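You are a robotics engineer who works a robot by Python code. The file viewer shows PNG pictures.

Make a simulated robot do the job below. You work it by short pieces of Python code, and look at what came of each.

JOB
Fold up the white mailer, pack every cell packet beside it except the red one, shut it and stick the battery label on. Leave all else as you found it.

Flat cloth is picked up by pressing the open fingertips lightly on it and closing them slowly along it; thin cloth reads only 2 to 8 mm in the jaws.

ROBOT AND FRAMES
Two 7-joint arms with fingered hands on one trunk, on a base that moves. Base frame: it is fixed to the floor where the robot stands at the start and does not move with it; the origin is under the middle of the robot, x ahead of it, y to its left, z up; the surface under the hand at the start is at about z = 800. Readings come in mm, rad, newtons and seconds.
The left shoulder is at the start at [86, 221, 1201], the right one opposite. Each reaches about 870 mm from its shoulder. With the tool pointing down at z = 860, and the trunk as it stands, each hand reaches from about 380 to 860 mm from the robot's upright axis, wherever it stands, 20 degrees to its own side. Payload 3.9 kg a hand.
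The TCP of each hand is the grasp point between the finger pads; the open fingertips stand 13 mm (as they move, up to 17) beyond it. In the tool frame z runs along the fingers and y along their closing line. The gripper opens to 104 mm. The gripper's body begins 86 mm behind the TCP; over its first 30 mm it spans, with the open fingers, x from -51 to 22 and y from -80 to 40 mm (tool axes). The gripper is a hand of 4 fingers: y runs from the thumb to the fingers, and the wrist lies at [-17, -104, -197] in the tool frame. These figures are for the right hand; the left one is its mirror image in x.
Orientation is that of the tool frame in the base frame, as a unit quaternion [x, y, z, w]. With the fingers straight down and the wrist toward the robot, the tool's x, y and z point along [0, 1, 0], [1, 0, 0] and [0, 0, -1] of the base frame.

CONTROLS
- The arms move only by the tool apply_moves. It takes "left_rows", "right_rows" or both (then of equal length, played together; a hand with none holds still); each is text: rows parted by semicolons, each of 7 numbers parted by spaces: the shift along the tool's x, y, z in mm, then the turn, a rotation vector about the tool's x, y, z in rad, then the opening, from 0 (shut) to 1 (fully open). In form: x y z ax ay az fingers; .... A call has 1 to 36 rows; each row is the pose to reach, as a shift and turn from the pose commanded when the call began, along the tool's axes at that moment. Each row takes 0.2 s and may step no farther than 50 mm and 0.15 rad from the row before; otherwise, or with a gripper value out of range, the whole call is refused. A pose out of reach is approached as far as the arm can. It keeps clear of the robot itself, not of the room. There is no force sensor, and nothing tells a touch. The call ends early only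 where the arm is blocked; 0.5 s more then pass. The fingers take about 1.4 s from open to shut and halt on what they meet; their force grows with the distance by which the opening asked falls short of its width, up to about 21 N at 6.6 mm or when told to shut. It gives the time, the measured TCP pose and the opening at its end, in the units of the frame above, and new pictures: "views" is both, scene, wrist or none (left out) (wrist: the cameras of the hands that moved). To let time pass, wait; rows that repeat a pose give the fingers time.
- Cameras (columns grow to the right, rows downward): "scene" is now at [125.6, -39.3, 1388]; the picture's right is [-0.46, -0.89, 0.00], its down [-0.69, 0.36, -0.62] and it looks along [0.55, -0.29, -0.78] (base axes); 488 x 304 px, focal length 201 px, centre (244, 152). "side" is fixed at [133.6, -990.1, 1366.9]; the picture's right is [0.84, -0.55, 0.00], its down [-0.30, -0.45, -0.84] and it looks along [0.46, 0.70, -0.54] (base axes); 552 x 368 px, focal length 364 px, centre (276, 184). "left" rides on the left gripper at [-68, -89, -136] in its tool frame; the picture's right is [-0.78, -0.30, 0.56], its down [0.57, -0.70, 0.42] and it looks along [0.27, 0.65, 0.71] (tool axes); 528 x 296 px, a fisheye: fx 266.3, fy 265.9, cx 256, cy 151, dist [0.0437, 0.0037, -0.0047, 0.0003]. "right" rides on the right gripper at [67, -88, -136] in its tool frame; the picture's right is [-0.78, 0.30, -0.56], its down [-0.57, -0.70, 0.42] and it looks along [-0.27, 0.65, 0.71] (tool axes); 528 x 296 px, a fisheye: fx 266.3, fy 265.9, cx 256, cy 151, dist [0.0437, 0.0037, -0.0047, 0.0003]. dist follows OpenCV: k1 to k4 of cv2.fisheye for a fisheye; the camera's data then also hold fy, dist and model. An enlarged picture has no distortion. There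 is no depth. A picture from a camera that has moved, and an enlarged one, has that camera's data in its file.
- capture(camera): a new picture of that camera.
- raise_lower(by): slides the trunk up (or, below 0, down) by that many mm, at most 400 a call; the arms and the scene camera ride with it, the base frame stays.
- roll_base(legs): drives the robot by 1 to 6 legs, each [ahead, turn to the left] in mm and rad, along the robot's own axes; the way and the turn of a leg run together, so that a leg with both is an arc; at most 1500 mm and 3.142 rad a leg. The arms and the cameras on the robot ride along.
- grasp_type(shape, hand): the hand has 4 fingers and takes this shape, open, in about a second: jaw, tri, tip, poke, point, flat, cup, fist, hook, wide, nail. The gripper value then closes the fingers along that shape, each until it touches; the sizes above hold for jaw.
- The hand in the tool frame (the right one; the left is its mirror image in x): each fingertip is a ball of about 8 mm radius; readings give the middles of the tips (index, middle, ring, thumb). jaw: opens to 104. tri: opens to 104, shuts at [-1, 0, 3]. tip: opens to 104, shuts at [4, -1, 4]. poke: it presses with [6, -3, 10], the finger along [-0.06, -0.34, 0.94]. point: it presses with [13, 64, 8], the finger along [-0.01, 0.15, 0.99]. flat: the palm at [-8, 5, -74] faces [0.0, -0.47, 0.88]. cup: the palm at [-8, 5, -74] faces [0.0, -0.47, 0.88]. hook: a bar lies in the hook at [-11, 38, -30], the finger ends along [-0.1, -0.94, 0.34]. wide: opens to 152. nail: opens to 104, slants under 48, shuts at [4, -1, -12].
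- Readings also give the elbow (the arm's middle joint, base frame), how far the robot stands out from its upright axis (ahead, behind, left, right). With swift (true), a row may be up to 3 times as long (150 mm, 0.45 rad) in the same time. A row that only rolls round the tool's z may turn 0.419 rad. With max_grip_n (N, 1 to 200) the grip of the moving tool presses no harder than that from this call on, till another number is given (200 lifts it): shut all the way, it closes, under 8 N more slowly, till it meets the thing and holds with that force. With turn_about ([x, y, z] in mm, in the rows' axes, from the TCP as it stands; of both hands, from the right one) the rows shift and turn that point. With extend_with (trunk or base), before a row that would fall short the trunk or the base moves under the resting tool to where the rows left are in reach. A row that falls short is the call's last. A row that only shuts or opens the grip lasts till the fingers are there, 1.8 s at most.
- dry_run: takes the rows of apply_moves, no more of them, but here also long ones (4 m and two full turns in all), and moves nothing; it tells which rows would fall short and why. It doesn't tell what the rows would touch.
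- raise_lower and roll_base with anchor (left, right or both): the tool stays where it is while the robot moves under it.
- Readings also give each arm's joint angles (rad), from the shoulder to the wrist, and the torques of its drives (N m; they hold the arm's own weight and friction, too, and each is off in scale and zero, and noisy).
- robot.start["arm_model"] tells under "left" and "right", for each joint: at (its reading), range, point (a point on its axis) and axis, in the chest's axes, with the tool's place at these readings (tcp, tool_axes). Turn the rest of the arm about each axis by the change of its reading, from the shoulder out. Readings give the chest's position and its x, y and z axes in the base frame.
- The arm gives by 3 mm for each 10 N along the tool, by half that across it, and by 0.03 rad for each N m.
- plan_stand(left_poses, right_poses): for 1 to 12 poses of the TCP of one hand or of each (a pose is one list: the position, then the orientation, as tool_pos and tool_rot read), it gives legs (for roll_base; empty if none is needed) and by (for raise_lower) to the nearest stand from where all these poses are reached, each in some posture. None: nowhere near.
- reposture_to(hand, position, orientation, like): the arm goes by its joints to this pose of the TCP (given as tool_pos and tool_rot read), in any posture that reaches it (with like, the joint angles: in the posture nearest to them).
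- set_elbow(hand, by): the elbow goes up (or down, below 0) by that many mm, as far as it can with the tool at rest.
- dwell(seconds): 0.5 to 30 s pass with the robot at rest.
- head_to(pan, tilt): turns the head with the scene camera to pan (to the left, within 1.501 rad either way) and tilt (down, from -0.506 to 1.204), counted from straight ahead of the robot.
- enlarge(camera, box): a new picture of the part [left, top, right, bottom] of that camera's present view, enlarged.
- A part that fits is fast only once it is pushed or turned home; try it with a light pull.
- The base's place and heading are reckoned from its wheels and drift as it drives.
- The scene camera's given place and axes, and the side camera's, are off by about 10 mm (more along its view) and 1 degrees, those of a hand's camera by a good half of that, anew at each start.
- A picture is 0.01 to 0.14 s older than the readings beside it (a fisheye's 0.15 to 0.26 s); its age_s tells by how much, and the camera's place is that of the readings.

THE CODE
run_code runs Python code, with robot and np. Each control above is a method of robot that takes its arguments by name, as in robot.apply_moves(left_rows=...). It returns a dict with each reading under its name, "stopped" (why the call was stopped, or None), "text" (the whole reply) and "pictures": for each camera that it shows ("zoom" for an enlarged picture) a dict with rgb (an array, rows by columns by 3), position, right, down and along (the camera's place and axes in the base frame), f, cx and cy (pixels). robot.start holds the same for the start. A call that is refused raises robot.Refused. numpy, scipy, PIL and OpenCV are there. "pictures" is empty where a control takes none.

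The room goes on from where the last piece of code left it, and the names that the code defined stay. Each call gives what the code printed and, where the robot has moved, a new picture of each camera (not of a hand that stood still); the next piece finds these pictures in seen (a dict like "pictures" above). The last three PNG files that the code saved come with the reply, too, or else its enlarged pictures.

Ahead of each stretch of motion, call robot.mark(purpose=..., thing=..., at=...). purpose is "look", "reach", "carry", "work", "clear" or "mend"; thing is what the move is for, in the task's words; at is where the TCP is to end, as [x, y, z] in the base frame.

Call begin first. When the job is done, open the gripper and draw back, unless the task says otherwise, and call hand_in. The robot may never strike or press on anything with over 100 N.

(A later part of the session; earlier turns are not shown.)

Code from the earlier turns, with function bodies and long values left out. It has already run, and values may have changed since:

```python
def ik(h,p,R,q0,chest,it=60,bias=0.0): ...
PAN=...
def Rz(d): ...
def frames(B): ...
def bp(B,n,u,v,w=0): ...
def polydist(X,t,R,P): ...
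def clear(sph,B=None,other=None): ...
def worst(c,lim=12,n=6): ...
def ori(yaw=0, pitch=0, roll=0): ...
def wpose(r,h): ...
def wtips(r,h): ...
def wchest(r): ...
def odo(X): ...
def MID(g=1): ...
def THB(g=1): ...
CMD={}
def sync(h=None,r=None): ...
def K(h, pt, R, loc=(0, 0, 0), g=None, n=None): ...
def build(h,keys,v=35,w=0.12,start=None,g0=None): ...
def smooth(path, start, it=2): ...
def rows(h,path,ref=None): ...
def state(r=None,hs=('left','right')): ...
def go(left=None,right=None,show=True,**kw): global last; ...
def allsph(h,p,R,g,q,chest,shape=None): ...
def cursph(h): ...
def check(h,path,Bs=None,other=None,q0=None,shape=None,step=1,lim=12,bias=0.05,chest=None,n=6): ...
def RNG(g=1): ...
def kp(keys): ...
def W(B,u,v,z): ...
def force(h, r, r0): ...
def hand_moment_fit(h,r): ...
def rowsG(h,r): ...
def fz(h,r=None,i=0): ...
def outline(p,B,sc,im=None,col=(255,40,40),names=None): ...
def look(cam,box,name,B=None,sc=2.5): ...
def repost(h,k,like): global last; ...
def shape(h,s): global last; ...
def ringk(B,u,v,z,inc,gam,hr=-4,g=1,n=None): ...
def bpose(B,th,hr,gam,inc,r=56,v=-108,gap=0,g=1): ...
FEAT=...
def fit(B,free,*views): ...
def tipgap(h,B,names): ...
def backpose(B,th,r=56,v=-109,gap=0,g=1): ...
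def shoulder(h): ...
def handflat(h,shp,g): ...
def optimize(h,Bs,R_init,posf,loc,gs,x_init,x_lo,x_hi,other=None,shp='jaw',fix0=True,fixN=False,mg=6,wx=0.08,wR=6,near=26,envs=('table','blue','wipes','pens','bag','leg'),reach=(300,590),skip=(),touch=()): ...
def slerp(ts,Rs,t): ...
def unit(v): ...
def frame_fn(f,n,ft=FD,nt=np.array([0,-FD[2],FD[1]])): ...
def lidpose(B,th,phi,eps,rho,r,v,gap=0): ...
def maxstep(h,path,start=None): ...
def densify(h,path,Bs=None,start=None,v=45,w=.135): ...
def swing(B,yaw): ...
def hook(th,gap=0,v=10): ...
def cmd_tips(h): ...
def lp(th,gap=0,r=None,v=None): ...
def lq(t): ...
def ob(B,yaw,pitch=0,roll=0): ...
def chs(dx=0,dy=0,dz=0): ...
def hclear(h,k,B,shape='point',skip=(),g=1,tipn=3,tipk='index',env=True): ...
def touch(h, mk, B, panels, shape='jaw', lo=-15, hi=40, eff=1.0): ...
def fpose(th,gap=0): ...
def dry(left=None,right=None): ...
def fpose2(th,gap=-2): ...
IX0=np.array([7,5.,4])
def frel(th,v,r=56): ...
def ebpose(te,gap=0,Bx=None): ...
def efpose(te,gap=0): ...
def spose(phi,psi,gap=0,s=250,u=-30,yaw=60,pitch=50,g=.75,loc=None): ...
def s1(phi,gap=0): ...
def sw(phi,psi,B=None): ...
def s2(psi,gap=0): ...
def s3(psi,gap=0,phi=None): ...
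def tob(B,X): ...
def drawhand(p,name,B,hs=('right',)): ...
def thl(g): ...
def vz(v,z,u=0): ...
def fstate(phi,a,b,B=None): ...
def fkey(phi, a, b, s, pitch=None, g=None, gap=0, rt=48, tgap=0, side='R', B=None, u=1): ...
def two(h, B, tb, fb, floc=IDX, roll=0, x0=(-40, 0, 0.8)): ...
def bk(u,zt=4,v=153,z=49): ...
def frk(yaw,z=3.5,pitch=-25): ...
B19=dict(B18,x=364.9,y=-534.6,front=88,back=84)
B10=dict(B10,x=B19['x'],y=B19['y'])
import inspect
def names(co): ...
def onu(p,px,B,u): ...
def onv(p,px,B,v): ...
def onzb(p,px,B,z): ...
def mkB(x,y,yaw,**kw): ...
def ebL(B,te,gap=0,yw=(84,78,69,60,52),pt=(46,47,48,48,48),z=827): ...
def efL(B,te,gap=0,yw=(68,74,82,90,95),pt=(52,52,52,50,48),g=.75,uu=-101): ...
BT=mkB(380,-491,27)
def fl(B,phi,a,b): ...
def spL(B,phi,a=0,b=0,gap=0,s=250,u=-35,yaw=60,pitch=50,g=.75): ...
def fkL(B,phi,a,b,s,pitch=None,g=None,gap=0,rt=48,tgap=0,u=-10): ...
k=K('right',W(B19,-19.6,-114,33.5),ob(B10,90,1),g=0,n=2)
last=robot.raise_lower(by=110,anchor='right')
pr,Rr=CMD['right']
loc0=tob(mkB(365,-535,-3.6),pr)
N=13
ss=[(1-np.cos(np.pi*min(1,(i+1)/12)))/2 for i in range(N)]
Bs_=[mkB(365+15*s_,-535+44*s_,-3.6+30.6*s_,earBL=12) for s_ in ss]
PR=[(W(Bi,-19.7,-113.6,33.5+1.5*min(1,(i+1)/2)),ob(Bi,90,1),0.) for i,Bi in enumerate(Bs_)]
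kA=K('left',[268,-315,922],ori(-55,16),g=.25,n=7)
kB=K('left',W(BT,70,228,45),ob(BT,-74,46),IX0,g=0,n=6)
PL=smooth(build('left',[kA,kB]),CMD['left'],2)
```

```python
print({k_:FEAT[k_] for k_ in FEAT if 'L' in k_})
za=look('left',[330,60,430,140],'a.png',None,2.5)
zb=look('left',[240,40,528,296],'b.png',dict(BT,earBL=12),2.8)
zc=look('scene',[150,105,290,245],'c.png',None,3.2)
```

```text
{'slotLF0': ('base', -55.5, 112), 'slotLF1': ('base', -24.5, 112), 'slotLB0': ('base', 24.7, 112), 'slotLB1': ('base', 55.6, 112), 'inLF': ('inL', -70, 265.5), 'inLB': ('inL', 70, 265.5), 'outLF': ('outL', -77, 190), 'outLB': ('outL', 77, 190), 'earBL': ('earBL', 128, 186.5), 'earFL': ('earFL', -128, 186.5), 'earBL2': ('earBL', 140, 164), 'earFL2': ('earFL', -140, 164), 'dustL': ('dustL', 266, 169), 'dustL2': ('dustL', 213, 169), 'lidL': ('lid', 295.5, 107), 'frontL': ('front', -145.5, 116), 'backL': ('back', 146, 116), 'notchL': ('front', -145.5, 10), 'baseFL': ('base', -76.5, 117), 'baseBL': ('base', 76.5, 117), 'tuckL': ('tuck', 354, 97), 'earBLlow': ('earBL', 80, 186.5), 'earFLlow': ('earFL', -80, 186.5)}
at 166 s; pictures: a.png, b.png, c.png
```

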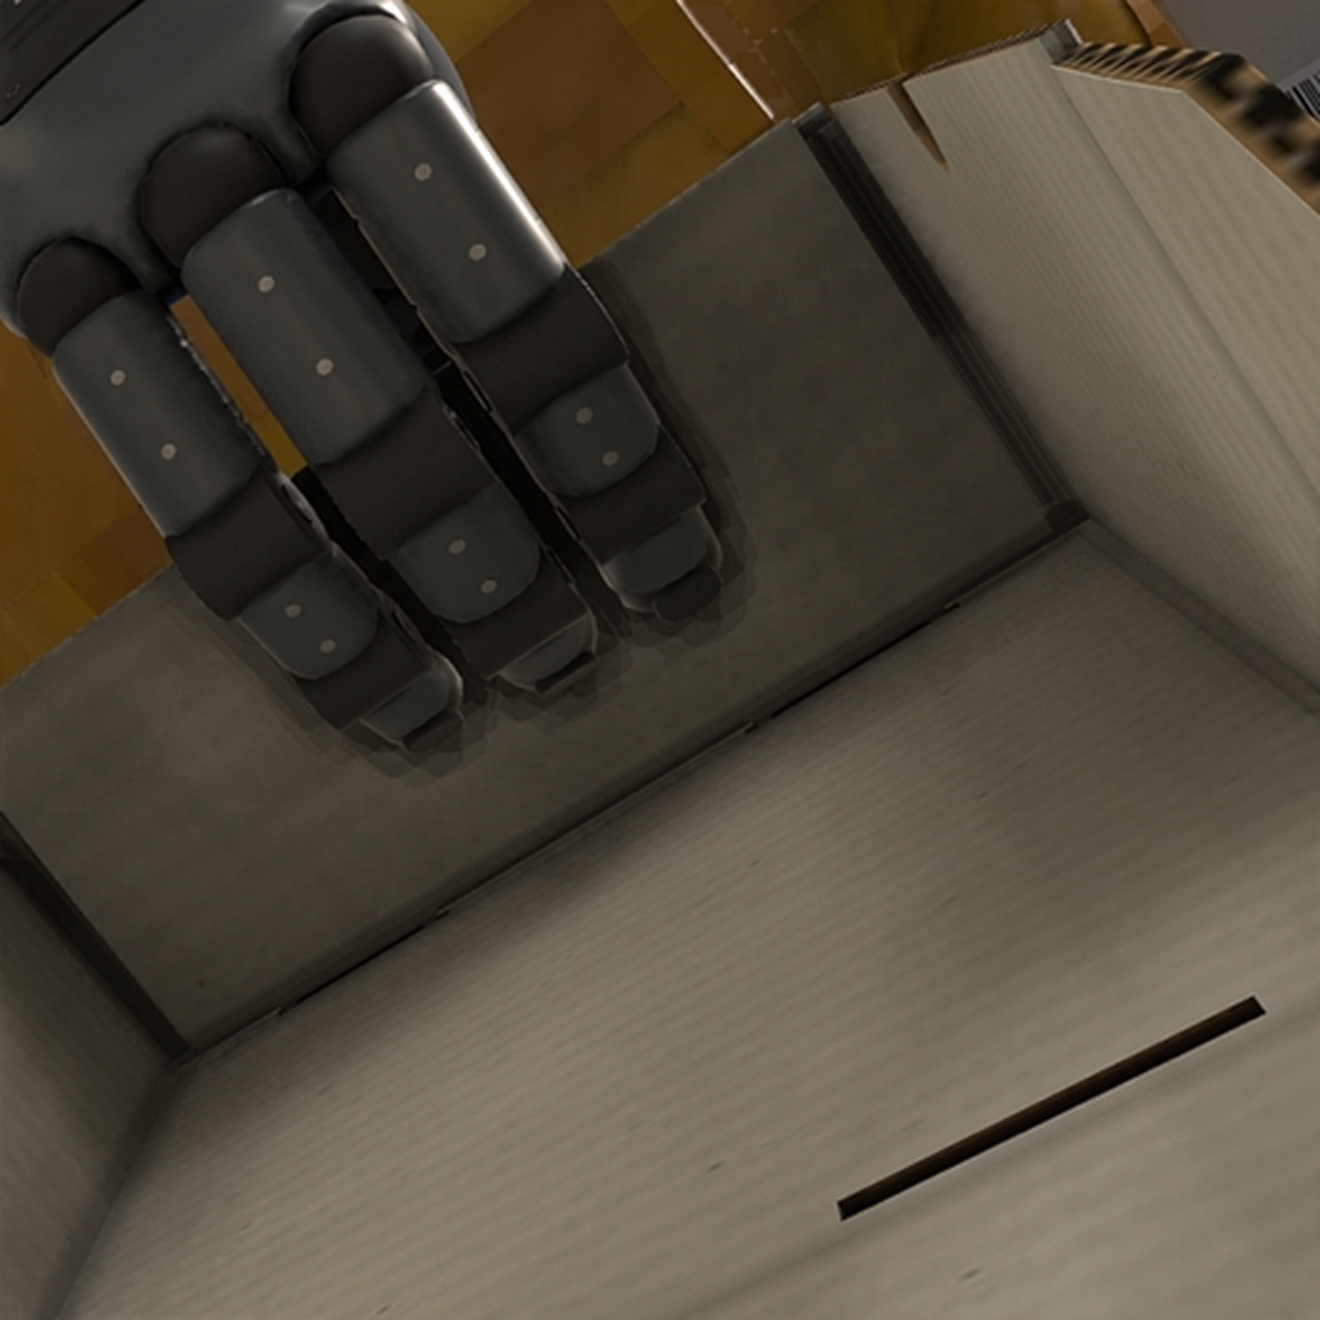

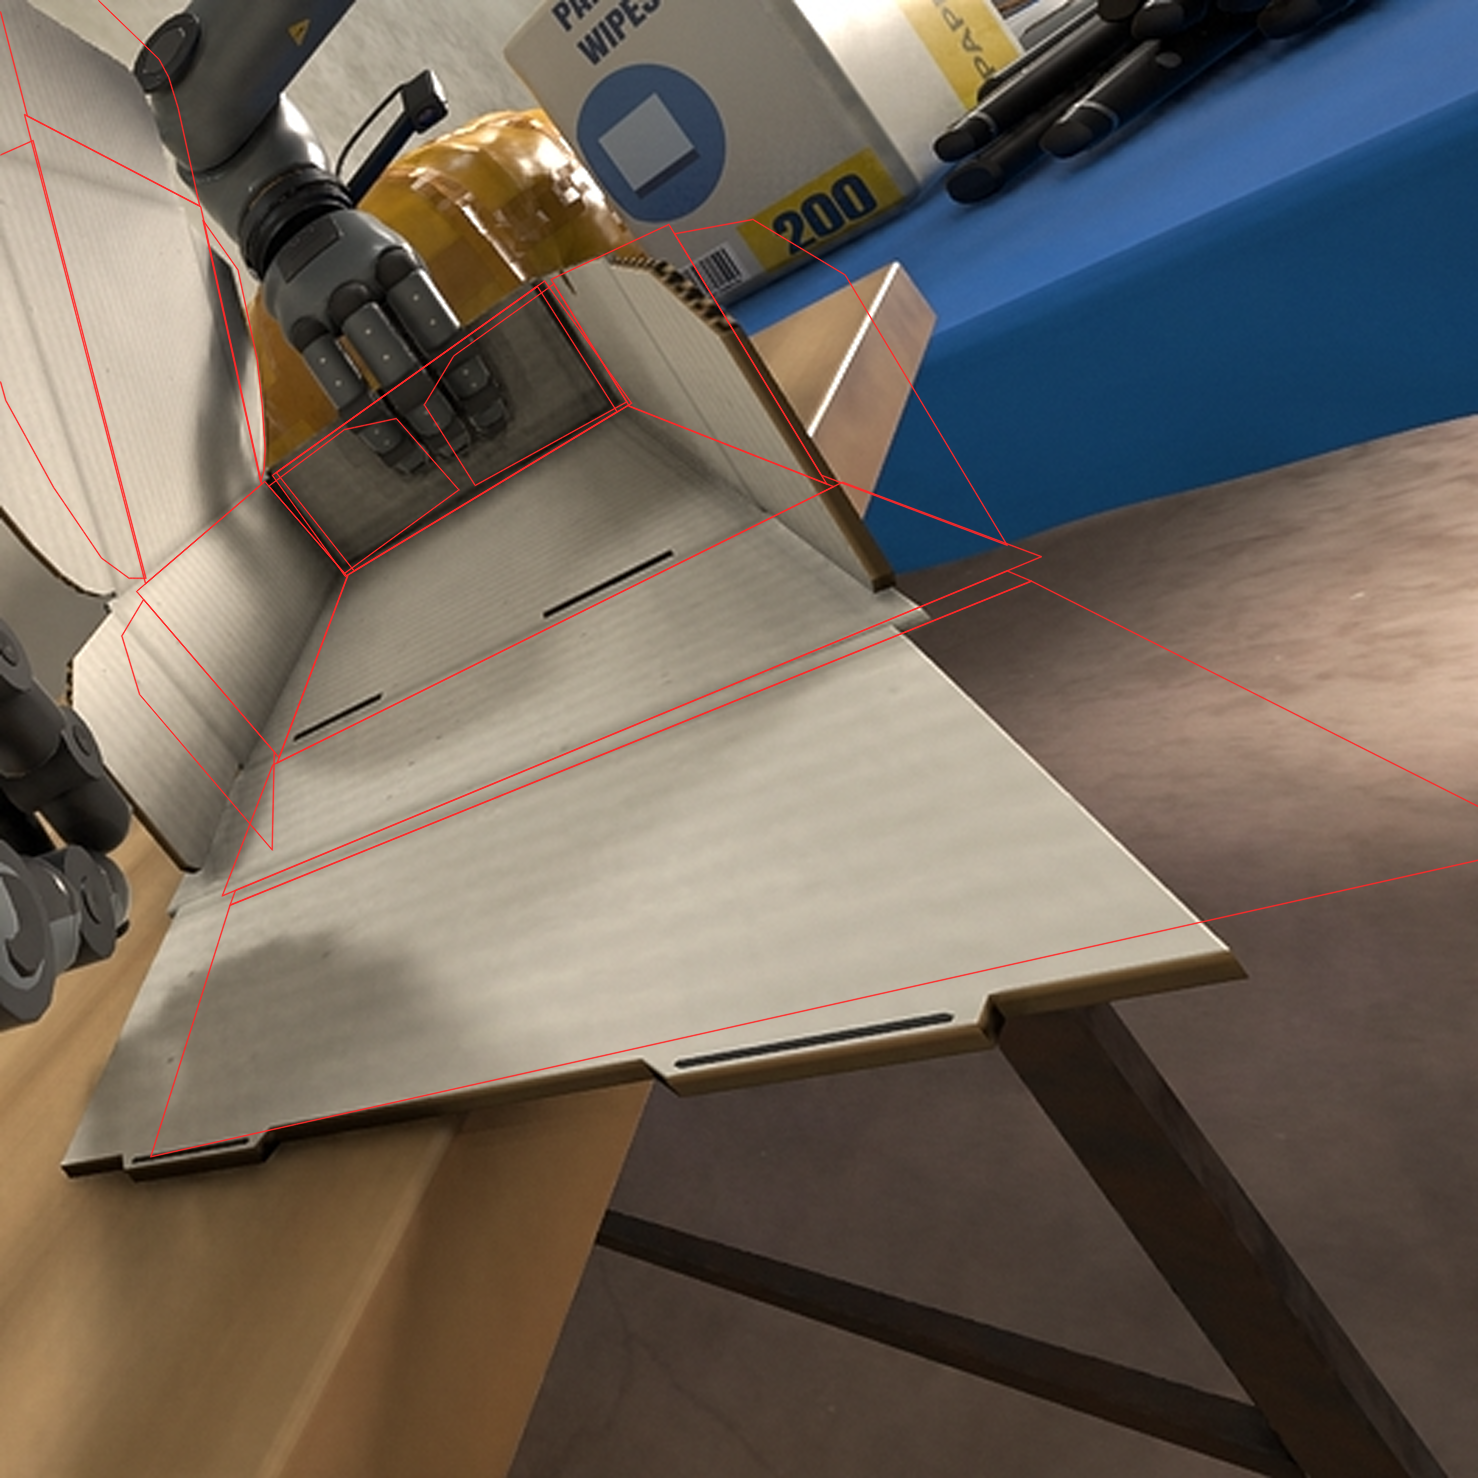

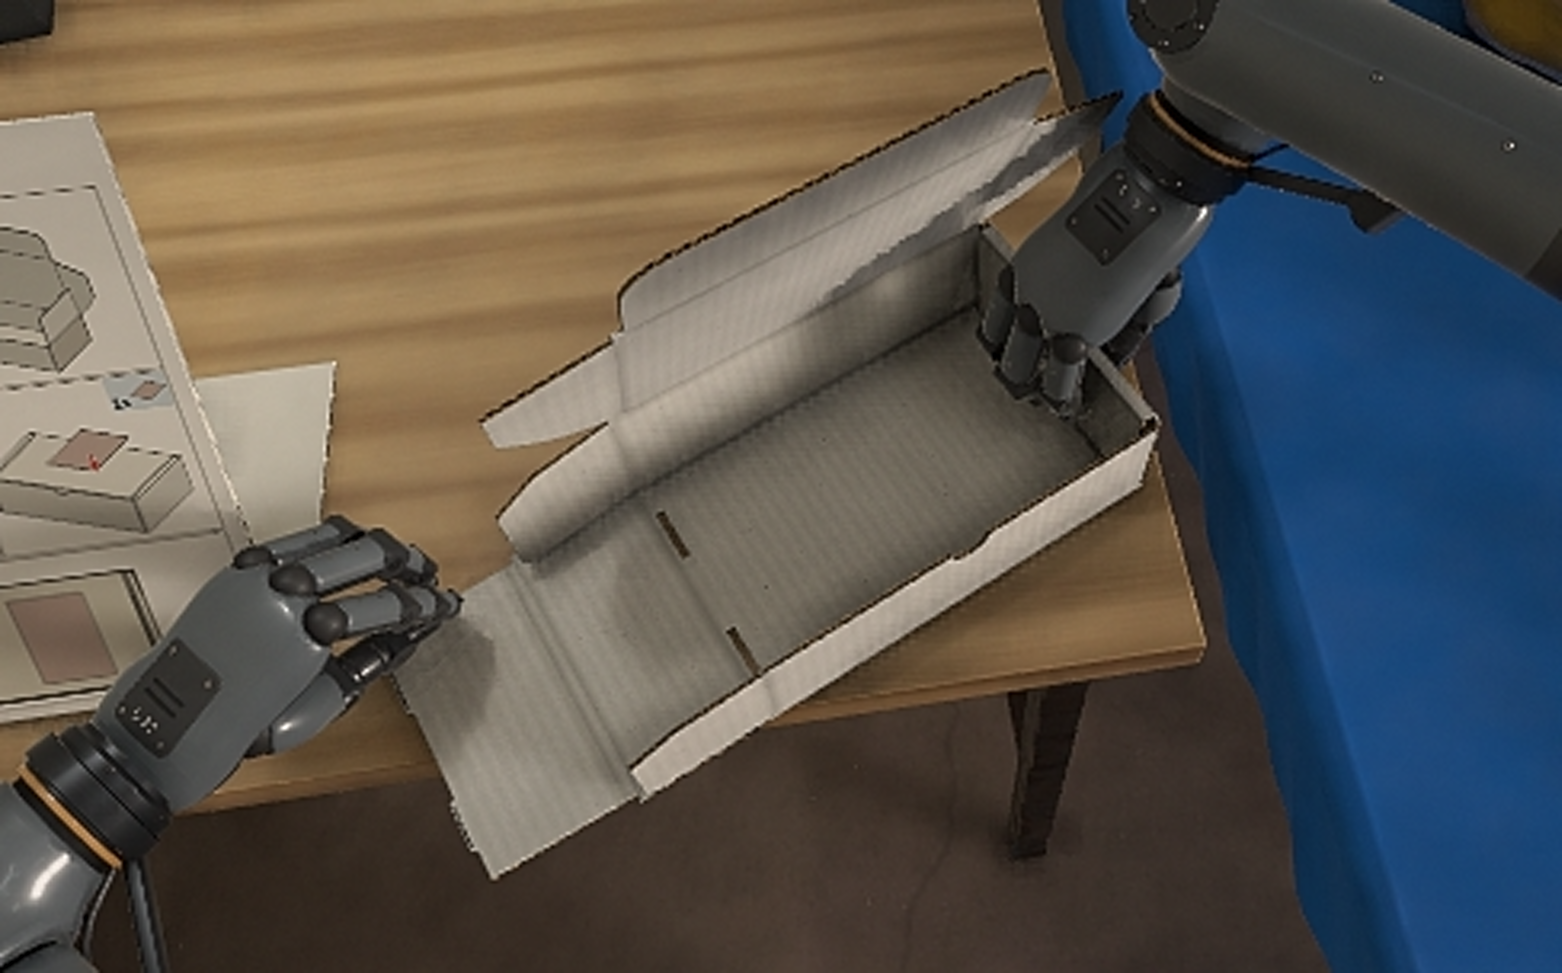

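```python
B23=fit(dict(BT,earBL=5),['x','y','yaw','earBL','front','back','lid'],(zb,{'slotLF0':(672,553),'slotLF1':(544,616),'slotLB0':(381,695),'slotLB1':(294,738),'inLF':(1230,952),'inLB':(62,1166),'outLF':(928,615),'outLB':(170,912),'earFLlow':(882,578),'earBLlow':(188,866),'earFL':(731,328),'frontL':(612,260),'backL':(112,606)}),
 (zc,{'slotLF1':(731,629),'slotLB0':(687,556),'slotLB1':(661,513),'inLF':(494,879),'outLF':(643,801),'earBL':(499,517),'earFL':(632,770),'dustL':(481,423),'dustL2':(494,446),'lidL':(618,334),'frontR':(1155,428)}))
za=look('left',[378,92,418,122],'a.png',None,2.5)
zd=look('left',[240,40,528,296],'b.png',B23,2.8)
```

```text
{'x': 386.4, 'y': -485.4, 'yaw': 24.6, 'earBL': 4.7, 'front': 86.4, 'back': 85.9, 'lid': 23.7} rms px 5.3 [('slotLF0', [1.0, 8.0]), ('slotLB0', [2.0, 6.0]), ('earFLlow', [1.0, 20.0]), ('earBLlow', [1.0, 14.0]), ('earFL', [1.0, 14.0]), ('dustL2', [7.0, 1.0]), ('frontR', [7.0, -3.0])]
at 166 s; pictures: a.png, b.png
```

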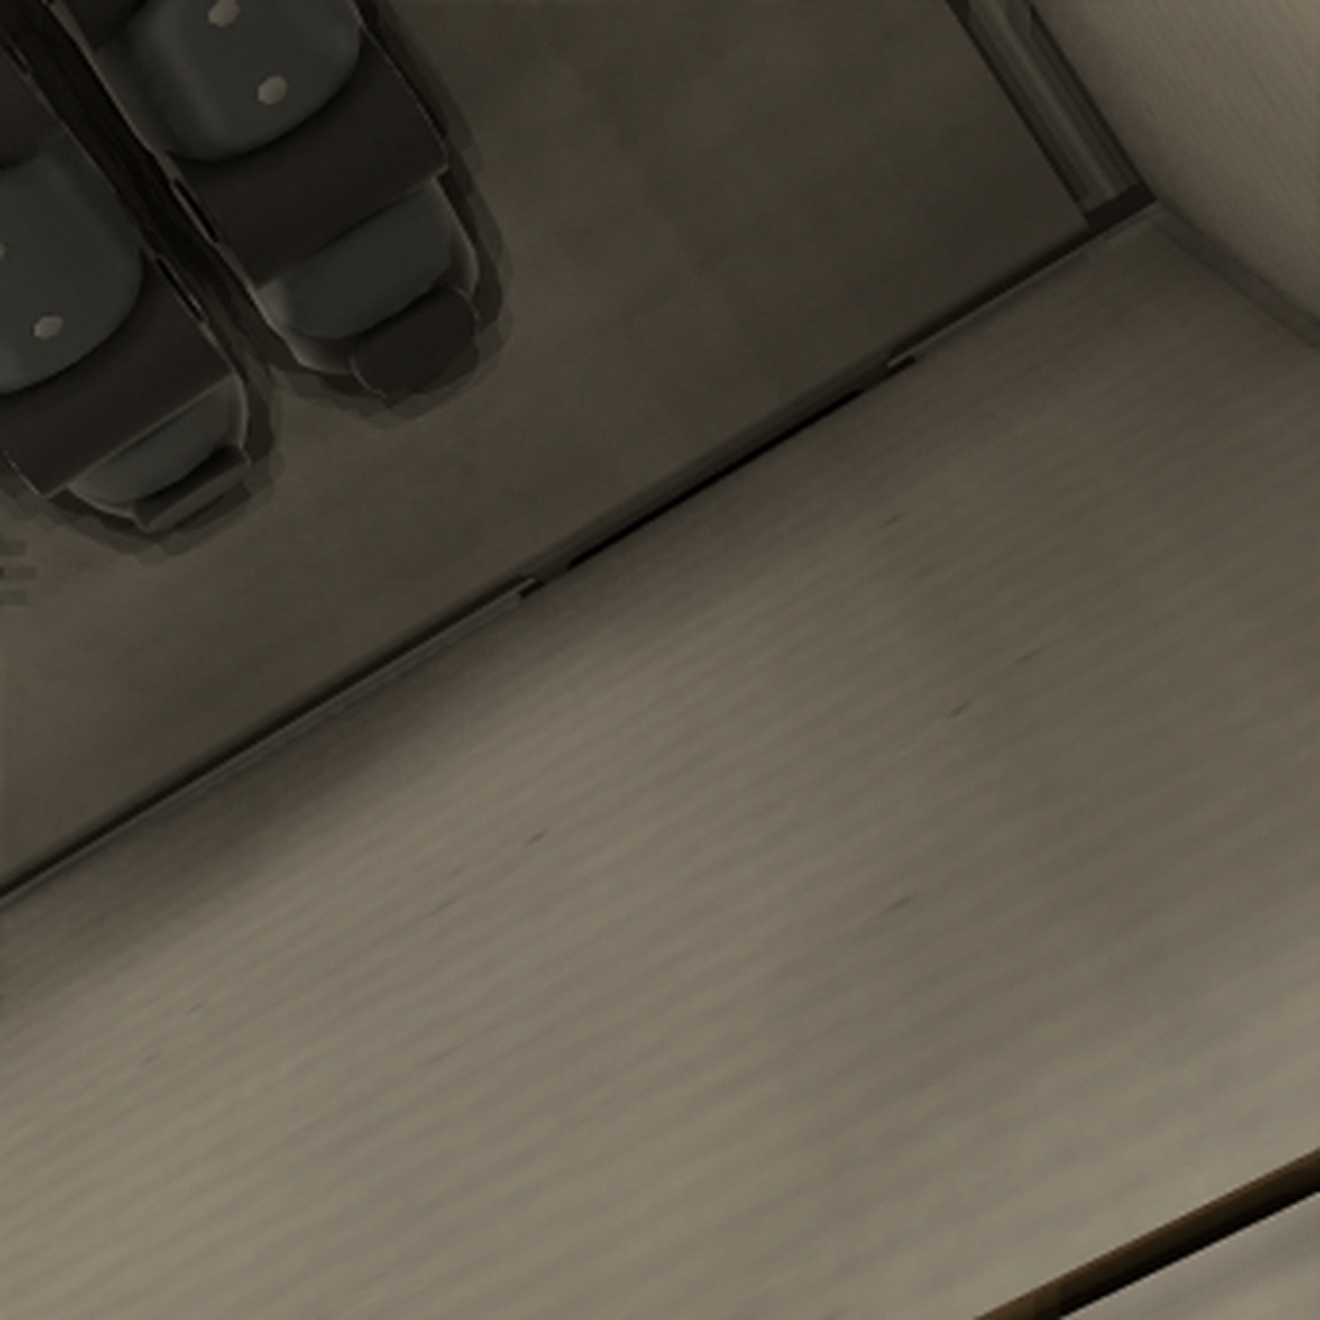

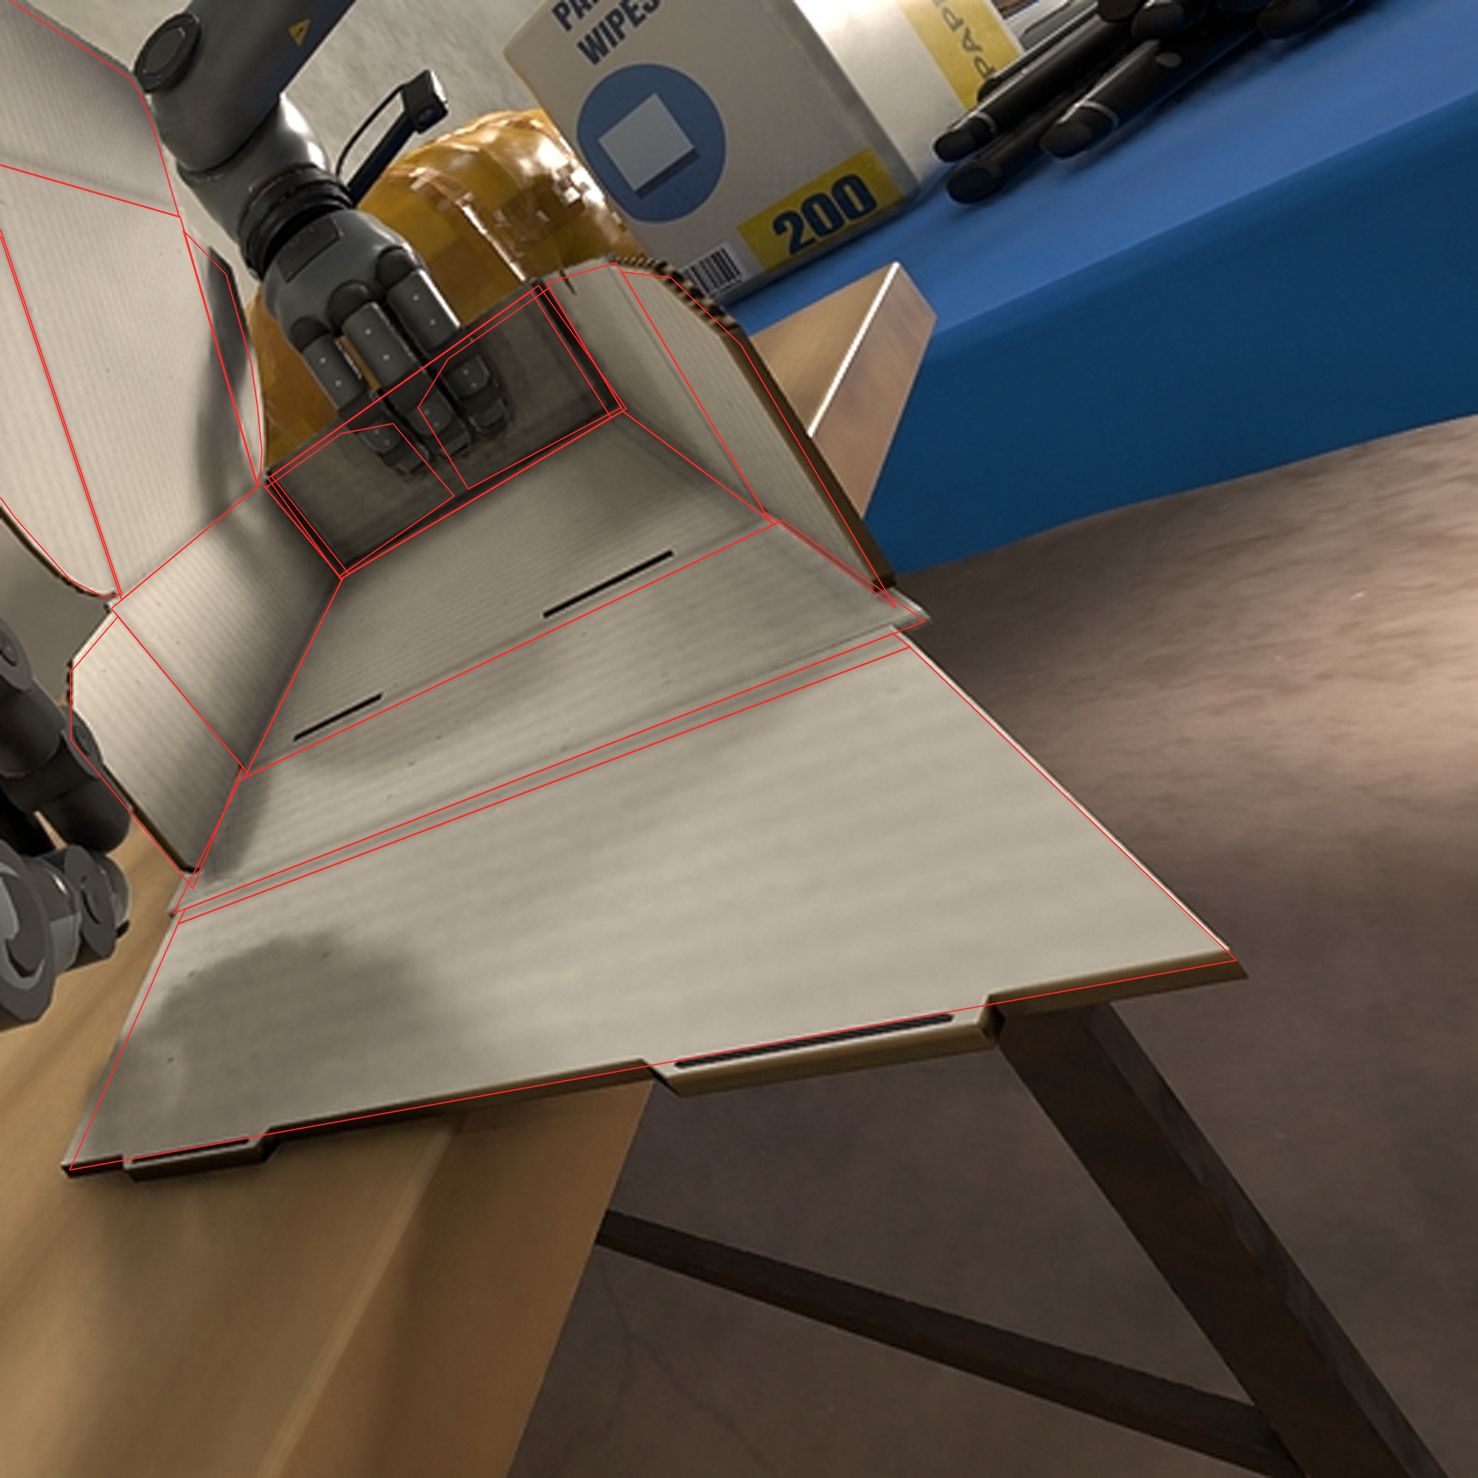

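```python
pr,Rr=CMD['right']
print([tob(B23,t).round(1).tolist() for t in wtips(last,'right')])
PR=[(pr,Rr,.15),(pr+[0,0,3],Rr,.3),(pr+[0,0,10]-3*Rz(24.6)[:,0],Rr,.35)]
robot.mark(purpose='clear',thing='right wall of the mailer',at=odo(PR[-1][0]))
go(right=PR)
za=look('left',[378,92,418,122],'a.png',None,2.5)
zd=look('left',[240,40,528,296],'b.png',B23,2.8)
```

```text
[[-29.1, -104.0, 31.6], [-10.5, -103.4, 32.5], [9.7, -101.8, 36.4], [-20.5, -123.1, 34.1]]
right tcp [ 411.7 -599.4  846.6] err [0.4 3.  1.6] rot err [-0.1  0.1 -0.2] w 35.9 q [ 0.61  0.74 -0.79  1.43  1.62 -1.39 -1.54] el [161.1, -816.5, 1137.2] 
   tips [[391.2, -580.3, 842.4], [409.5, -571.4, 842.8], [428.3, -562.2, 847.2], [423.1, -624.4, 843.4]] loc [[9.6, 26.2, 4.7], [-10.7, 25.9, 4.2], [-31.6, 25.7, -0.2], [1.0, -27.5, 2.7]] tau [12.57, 5.97, 7.1, 5.25, 0.14, 0.01, 0.09]
chest z 1303.6 clock 168.2 stopped None
at 168 s; pictures: scene, right, side, a.png, b.png
```

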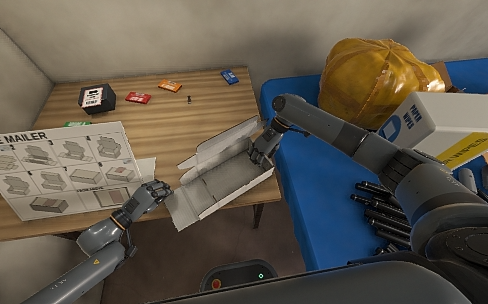

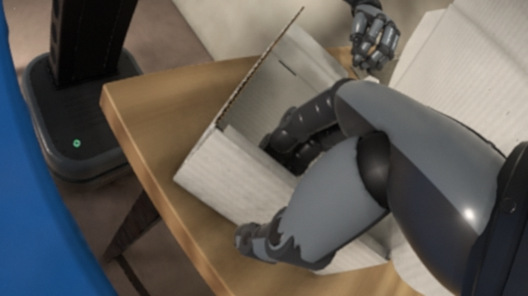

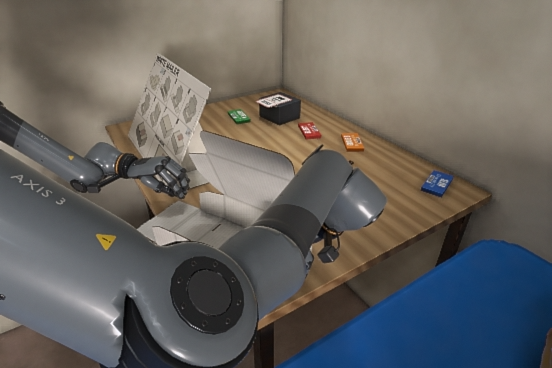

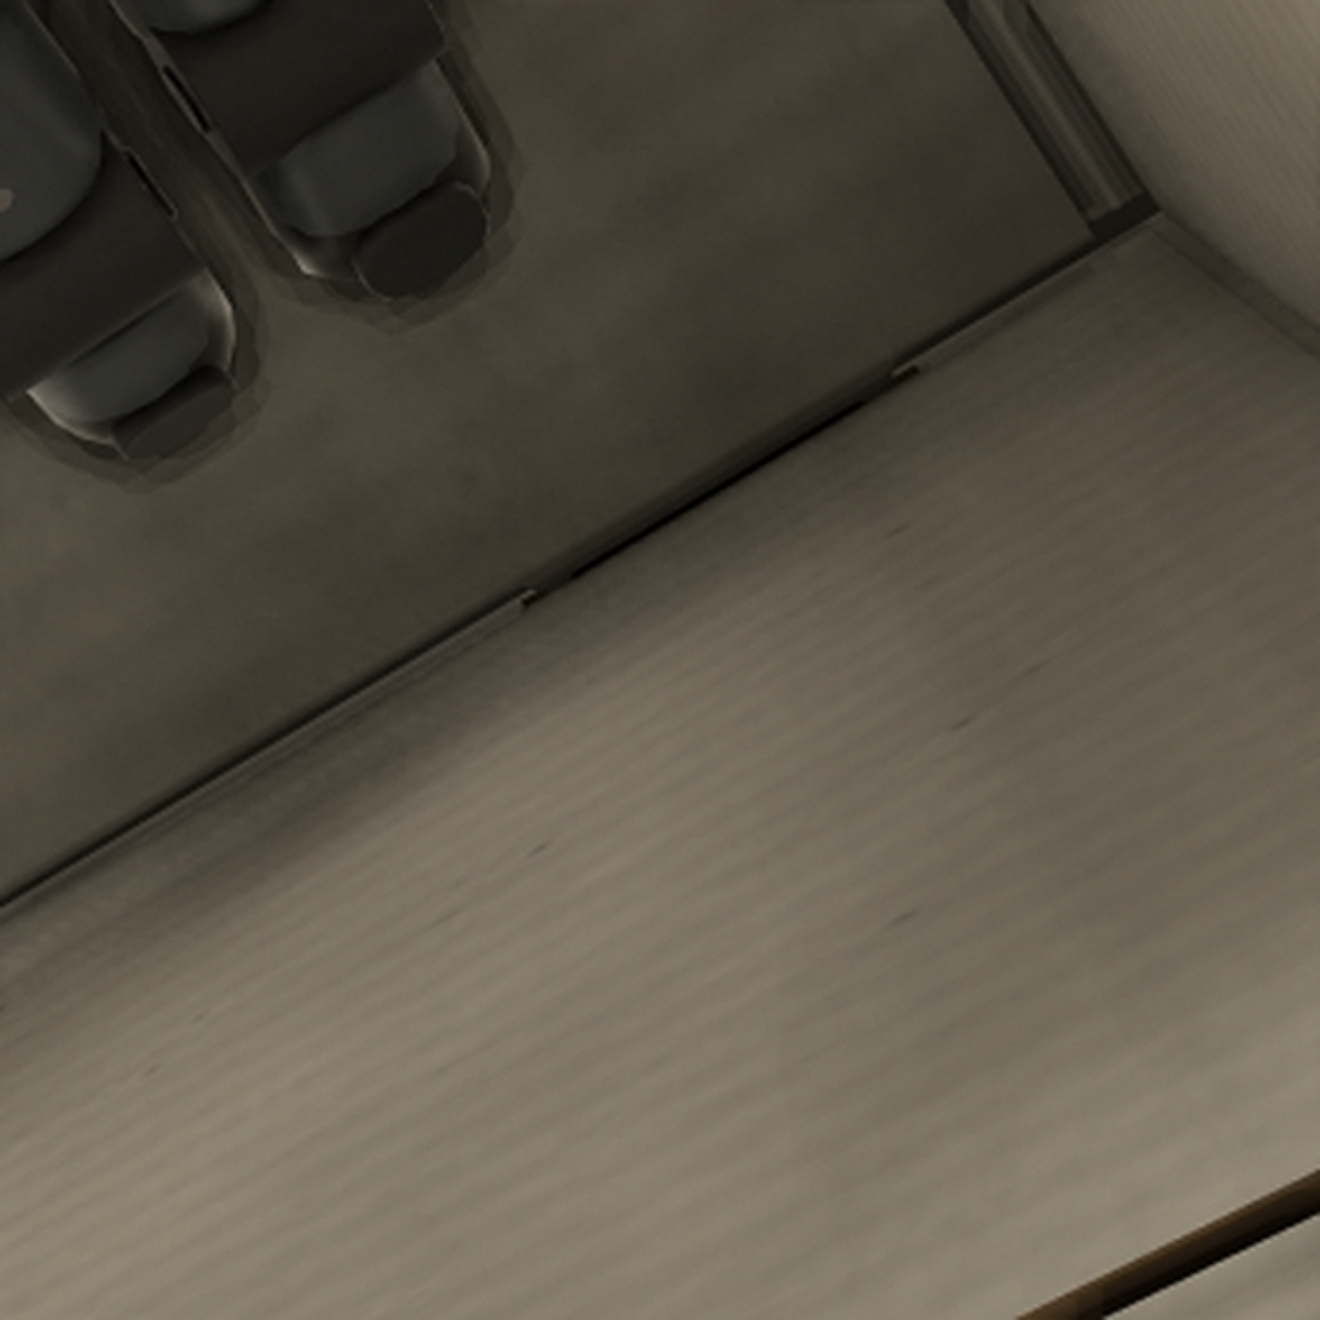

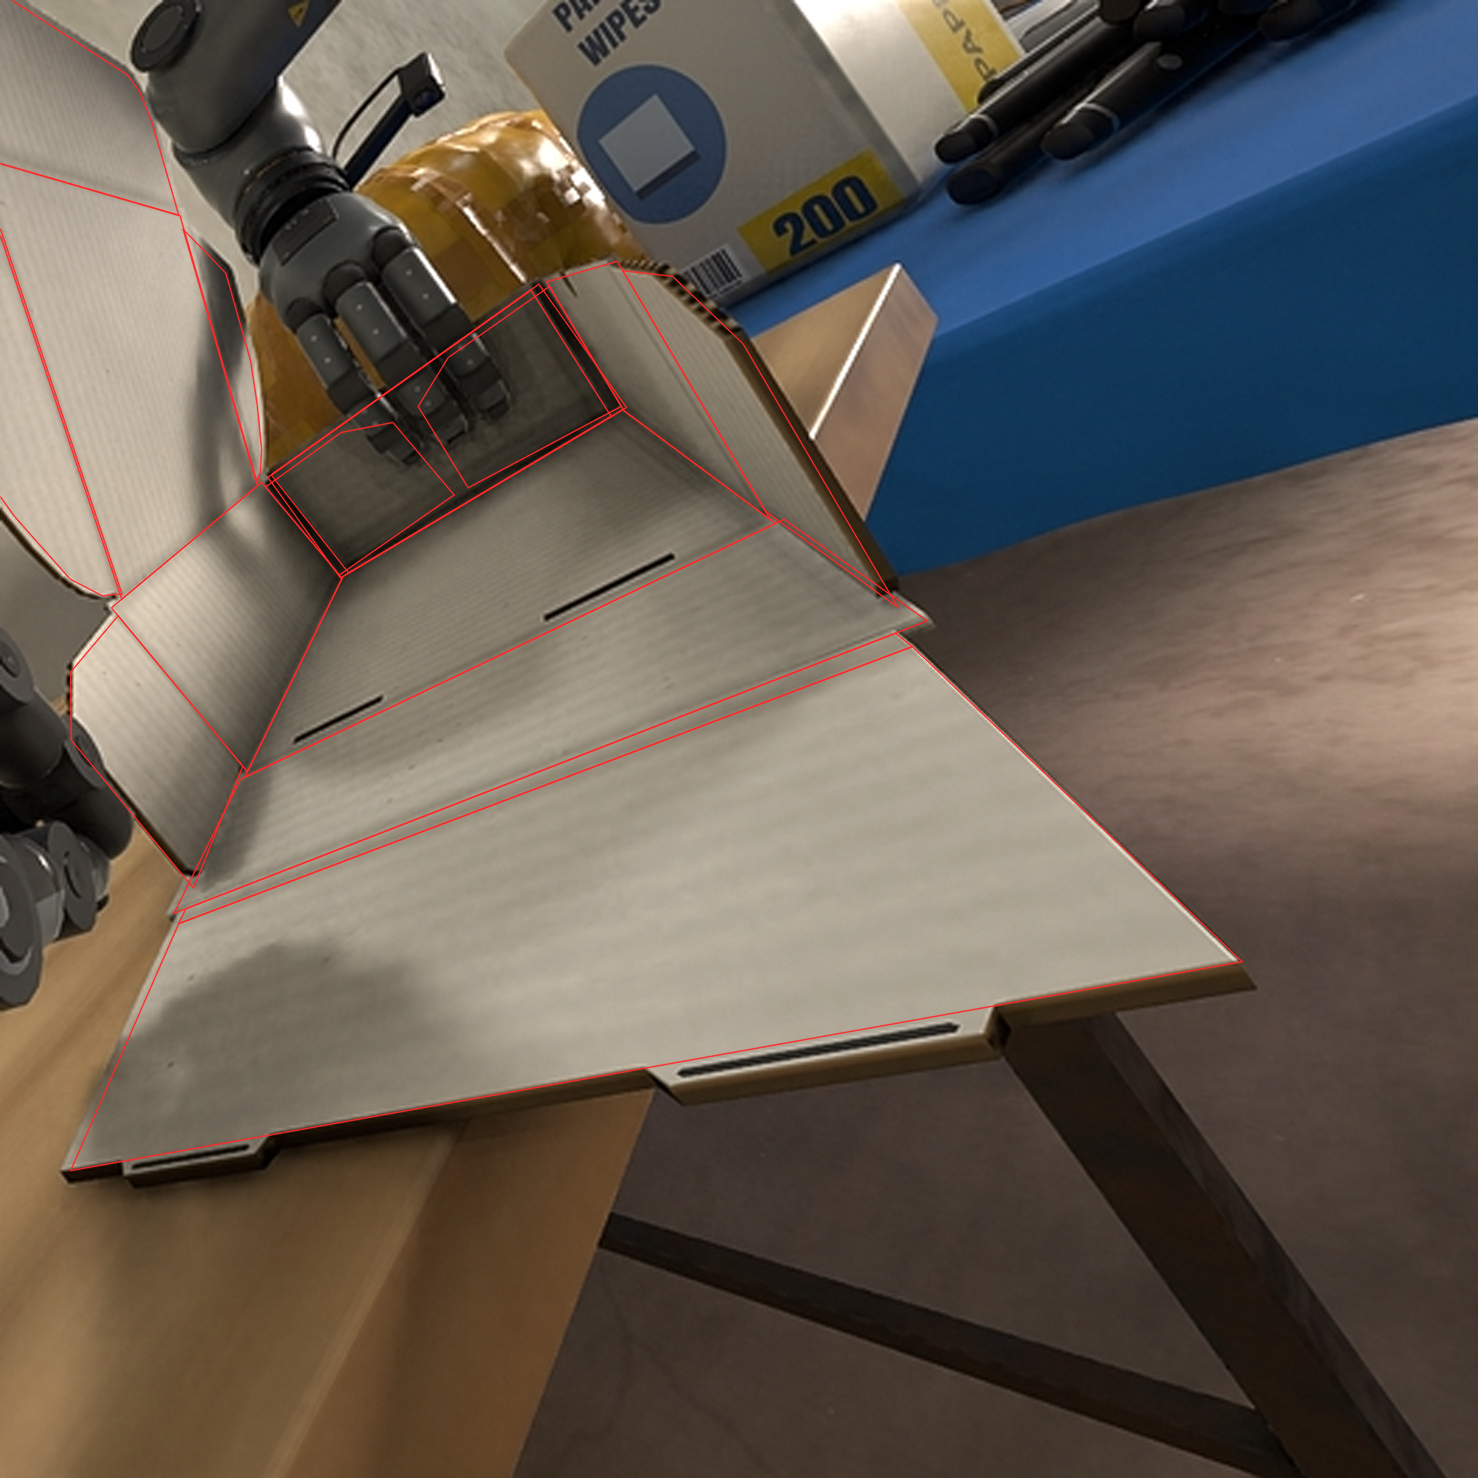

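```python
ch=wchest(last)
BL=dict(B23,lid=10)
qL=np.array(last['left_joint angles'])
ks=[('eb',ebL(BL,te,yw=(74,74,69,60,52))) for te in (90,135,150)]+[('ef',efL(dict(BL,earBL=70),te)) for te in (90,135,150)]+[('sp',spL(dict(BL,earBL=90,earFL=90),90,a)) for a in (0,60)]+[('fk',fkL(dict(BL,earBL=90,earFL=90),*a)[:2]) for a in ((90,45,0,245),(90,90,0,245),(90,90,40,245),(90,90,70,245))]
LS=[]
for nm,(k,Bx) in ks:
    qL,e=ik('left',k['p'],k['R'],qL,ch,bias=.05);LS.append((nm,allsph('left',k['p'],k['R'],k['g'],qL,ch,'jaw'),Bx))
def lidfor(s,B):
    X=np.vstack([a for a,b in s.values()]);r=np.concatenate([b for a,b in s.values()])
    for l in np.arange(35,-40,-1.):
        F=frames(dict(B,lid=l))
        if min((polydist(X,*F[n],PAN[n][3])-r).min() for n in ('lid','tuck','dustR','dustL'))>0 and (X-F['lid'][0]).dot(F['lid'][1][:,2]).min()>-1e9: return l
for (u_,v_,g_,yw) in ((0,-35,.35,90),(-8,-45,.35,90),(-8,-25,.35,90),(0,-45,.35,80)):
    k=K('right',W(B23,u_,v_,15),ob(B23,yw,0),g=g_);q,e=ik('right',k['p'],k['R'],last['right_joint angles'],ch,bias=.05)
    s_=allsph('right',k['p'],k['R'],g_,q,ch,'jaw')
    lids=[(l,round(min(v for (a,b),v in clear(s_,dict(B23,lid=l)).items() if b in ('lid','tuck','dustR')))) for l in (20,10,5,0,-5)]
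    print((u_,v_,g_,yw),q.round(1),lids,worst({a:v for a,v in clear(s_,BL).items() if a[1] in ('inR','brR','outR','back','front')},25,3))
    print('    ',[(nm,round(min(v for (a,b),v in clear(s_,Bx,sl).items() if b.startswith('o_') or b in('inL','earFL','earBL')))) for nm,sl,Bx in LS])
# lid angle at which the upright flap clears the left dust flap
for l in (24,18,14,10,6):
    Bx=dict(B23,lid=l,outL=90);F=frames(Bx)
    pts=np.array([bp(Bx,'inL',73-3*t,195.5+73*t) for t in np.linspace(0,1,15)])
    print(l,polydist(pts,*F['dustL'],PAN['dustL'][3]).min().round(1))
```

```text
(0, -35, 0.35, 90) [ 0.6  0.6 -0.9  1.4  1.5 -1.3 -1.4] [(20, -25), (10, 1), (5, 12), (0, 23), (-5, 34)] thumb/inR:21 thumb/brR:22
     [('eb', 93), ('eb', 42), ('eb', 32), ('ef', 50), ('ef', 8), ('ef', -4), ('sp', 93), ('sp', 48), ('fk', 63), ('fk', 26), ('fk', 32), ('fk', 24)]
(-8, -45, 0.35, 90) [ 0.6  0.6 -0.9  1.4  1.5 -1.3 -1.4] [(20, -17), (10, 10), (5, 20), (0, 31), (-5, 41)] thumb/inR:11 thumb/brR:12 thumb/outR:17
     [('eb', 103), ('eb', 52), ('eb', 44), ('ef', 59), ('ef', 17), ('ef', 6), ('sp', 103), ('sp', 57), ('fk', 73), ('fk', 35), ('fk', 41), ('fk', 32)]
(-8, -25, 0.35, 90) [ 0.6  0.6 -0.9  1.5  1.5 -1.2 -1.4] [(20, -15), (10, 8), (5, 19), (0, 30), (-5, 41)] 
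     [('eb', 83), ('eb', 32), ('eb', 25), ('ef', 40), ('ef', -3), ('ef', -14), ('sp', 83), ('sp', 38), ('fk', 54), ('fk', 16), ('fk', 22), ('fk', 13)]
(0, -45, 0.35, 80) [ 0.6  0.6 -0.9  1.5  1.5 -1.2 -1.2] [(20, -6), (10, 20), (5, 26), (0, 28), (-5, 29)] thumb/inR:12 thumb/brR:13 thumb/outR:18
     [('eb', 106), ('eb', 59), ('eb', 47), ('ef', 60), ('ef', 18), ('ef', 5), ('sp', 106), ('sp', 56), ('fk', 72), ('fk', 37), ('fk', 42), ('fk', 35)]
24 -1.3
18 -0.9
14 -1.4
10 0.8
6 5.8
at 168 s; pictures: none, as the robot has not moved
```

```python
g_=.35
Rt=ob(B23,88,4)
keys=[K('right',W(B23,-22,-97,75),ob(B23,89,3),MID(g_),g=g_,n=1),K('right',W(B23,-22,-101,89),Rt,MID(g_),g=g_,n=1),K('right',W(B23,-22,-113.3,88),Rt,MID(g_),g=g_,n=1),K('right',W(B23,-22,-113.3,73.5),Rt,MID(g_),g=g_,n=3)]
PR=build('right',keys)
check('right',PR,B23,lim=10)
if dry(right=PR):
    robot.mark(purpose='work',thing='top of the right wall, to seat its tabs',at=odo(PR[-1][0]))
    go(right=PR)
    print([tob(B23,t).round(1).tolist() for t in wtips(last,'right')])
    za=look('left',[378,92,418,122],'a.png',None,2.5)
    zd=look('left',[320,30,430,130],'b.png',None,2.5)
```

```text
0 [ 407. -611.  877.] [ 0.6  0.8 -0.7  1.5  1.7 -1.4 -1.5]  mid/inR:6 mid/brR:6 index/inR:6 index/brR:6 ring/brR:6 ring/inR:6
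1 [ 408. -615.  891.] [ 0.6  0.9 -0.7  1.5  1.7 -1.4 -1.5]  mid/brR:10 mid/inR:10
2 [ 413. -626.  890.] [ 0.6  0.9 -0.7  1.5  1.8 -1.4 -1.5]  index/brR:5 mid/brR:5 index/inR:5 mid/inR:5 mid/outR:6 index/outR:6
3 [ 413. -626.  885.] [ 0.6  0.9 -0.7  1.5  1.8 -1.4 -1.5]  index/brR:0 mid/brR:0 index/inR:0 mid/inR:1 mid/outR:2 index/outR:2
4 [ 413. -626.  880.] [ 0.6  0.9 -0.8  1.5  1.8 -1.4 -1.5]  index/brR:-4 mid/brR:-4 index/inR:-4 mid/inR:-4 mid/outR:-2 index/outR:-2
5 [ 413. -626.  875.] [ 0.6  0.8 -0.8  1.5  1.8 -1.4 -1.5]  index/brR:-9 mid/brR:-9 index/inR:-9 mid/inR:-9 index/earFR:-5 ring/brR:-5
dry: every row is in reach
right tcp [ 413.  -624.7  883.1] err [-0.5  1.3  7.7] rot err [ 0.7 -0.1  0.1] w 37.3 q [ 0.58  0.82 -0.69  1.48  1.72 -1.43 -1.51] el [151.7, -835.1, 1146.5] 
   tips [[394.8, -604.9, 882.7], [413.1, -597.5, 882.3], [432.2, -588.9, 885.5], [422.5, -650.2, 878.2]] loc [[9.1, 25.1, 2.4], [-10.6, 24.9, 2.9], [-31.6, 25.7, -0.2], [1.0, -27.5, 2.7]] tau [6.57, 5.8, 2.72, 1.17, -1.56, 0.37, -0.15]
chest z 1303.5 clock 169.8 stopped None
[[-42.1, -112.2, 82.7], [-22.4, -113.0, 82.3], [-1.4, -113.2, 85.5], [-35.7, -164.9, 78.2]]
at 170 s; pictures: scene, right, side, a.png, b.png
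```

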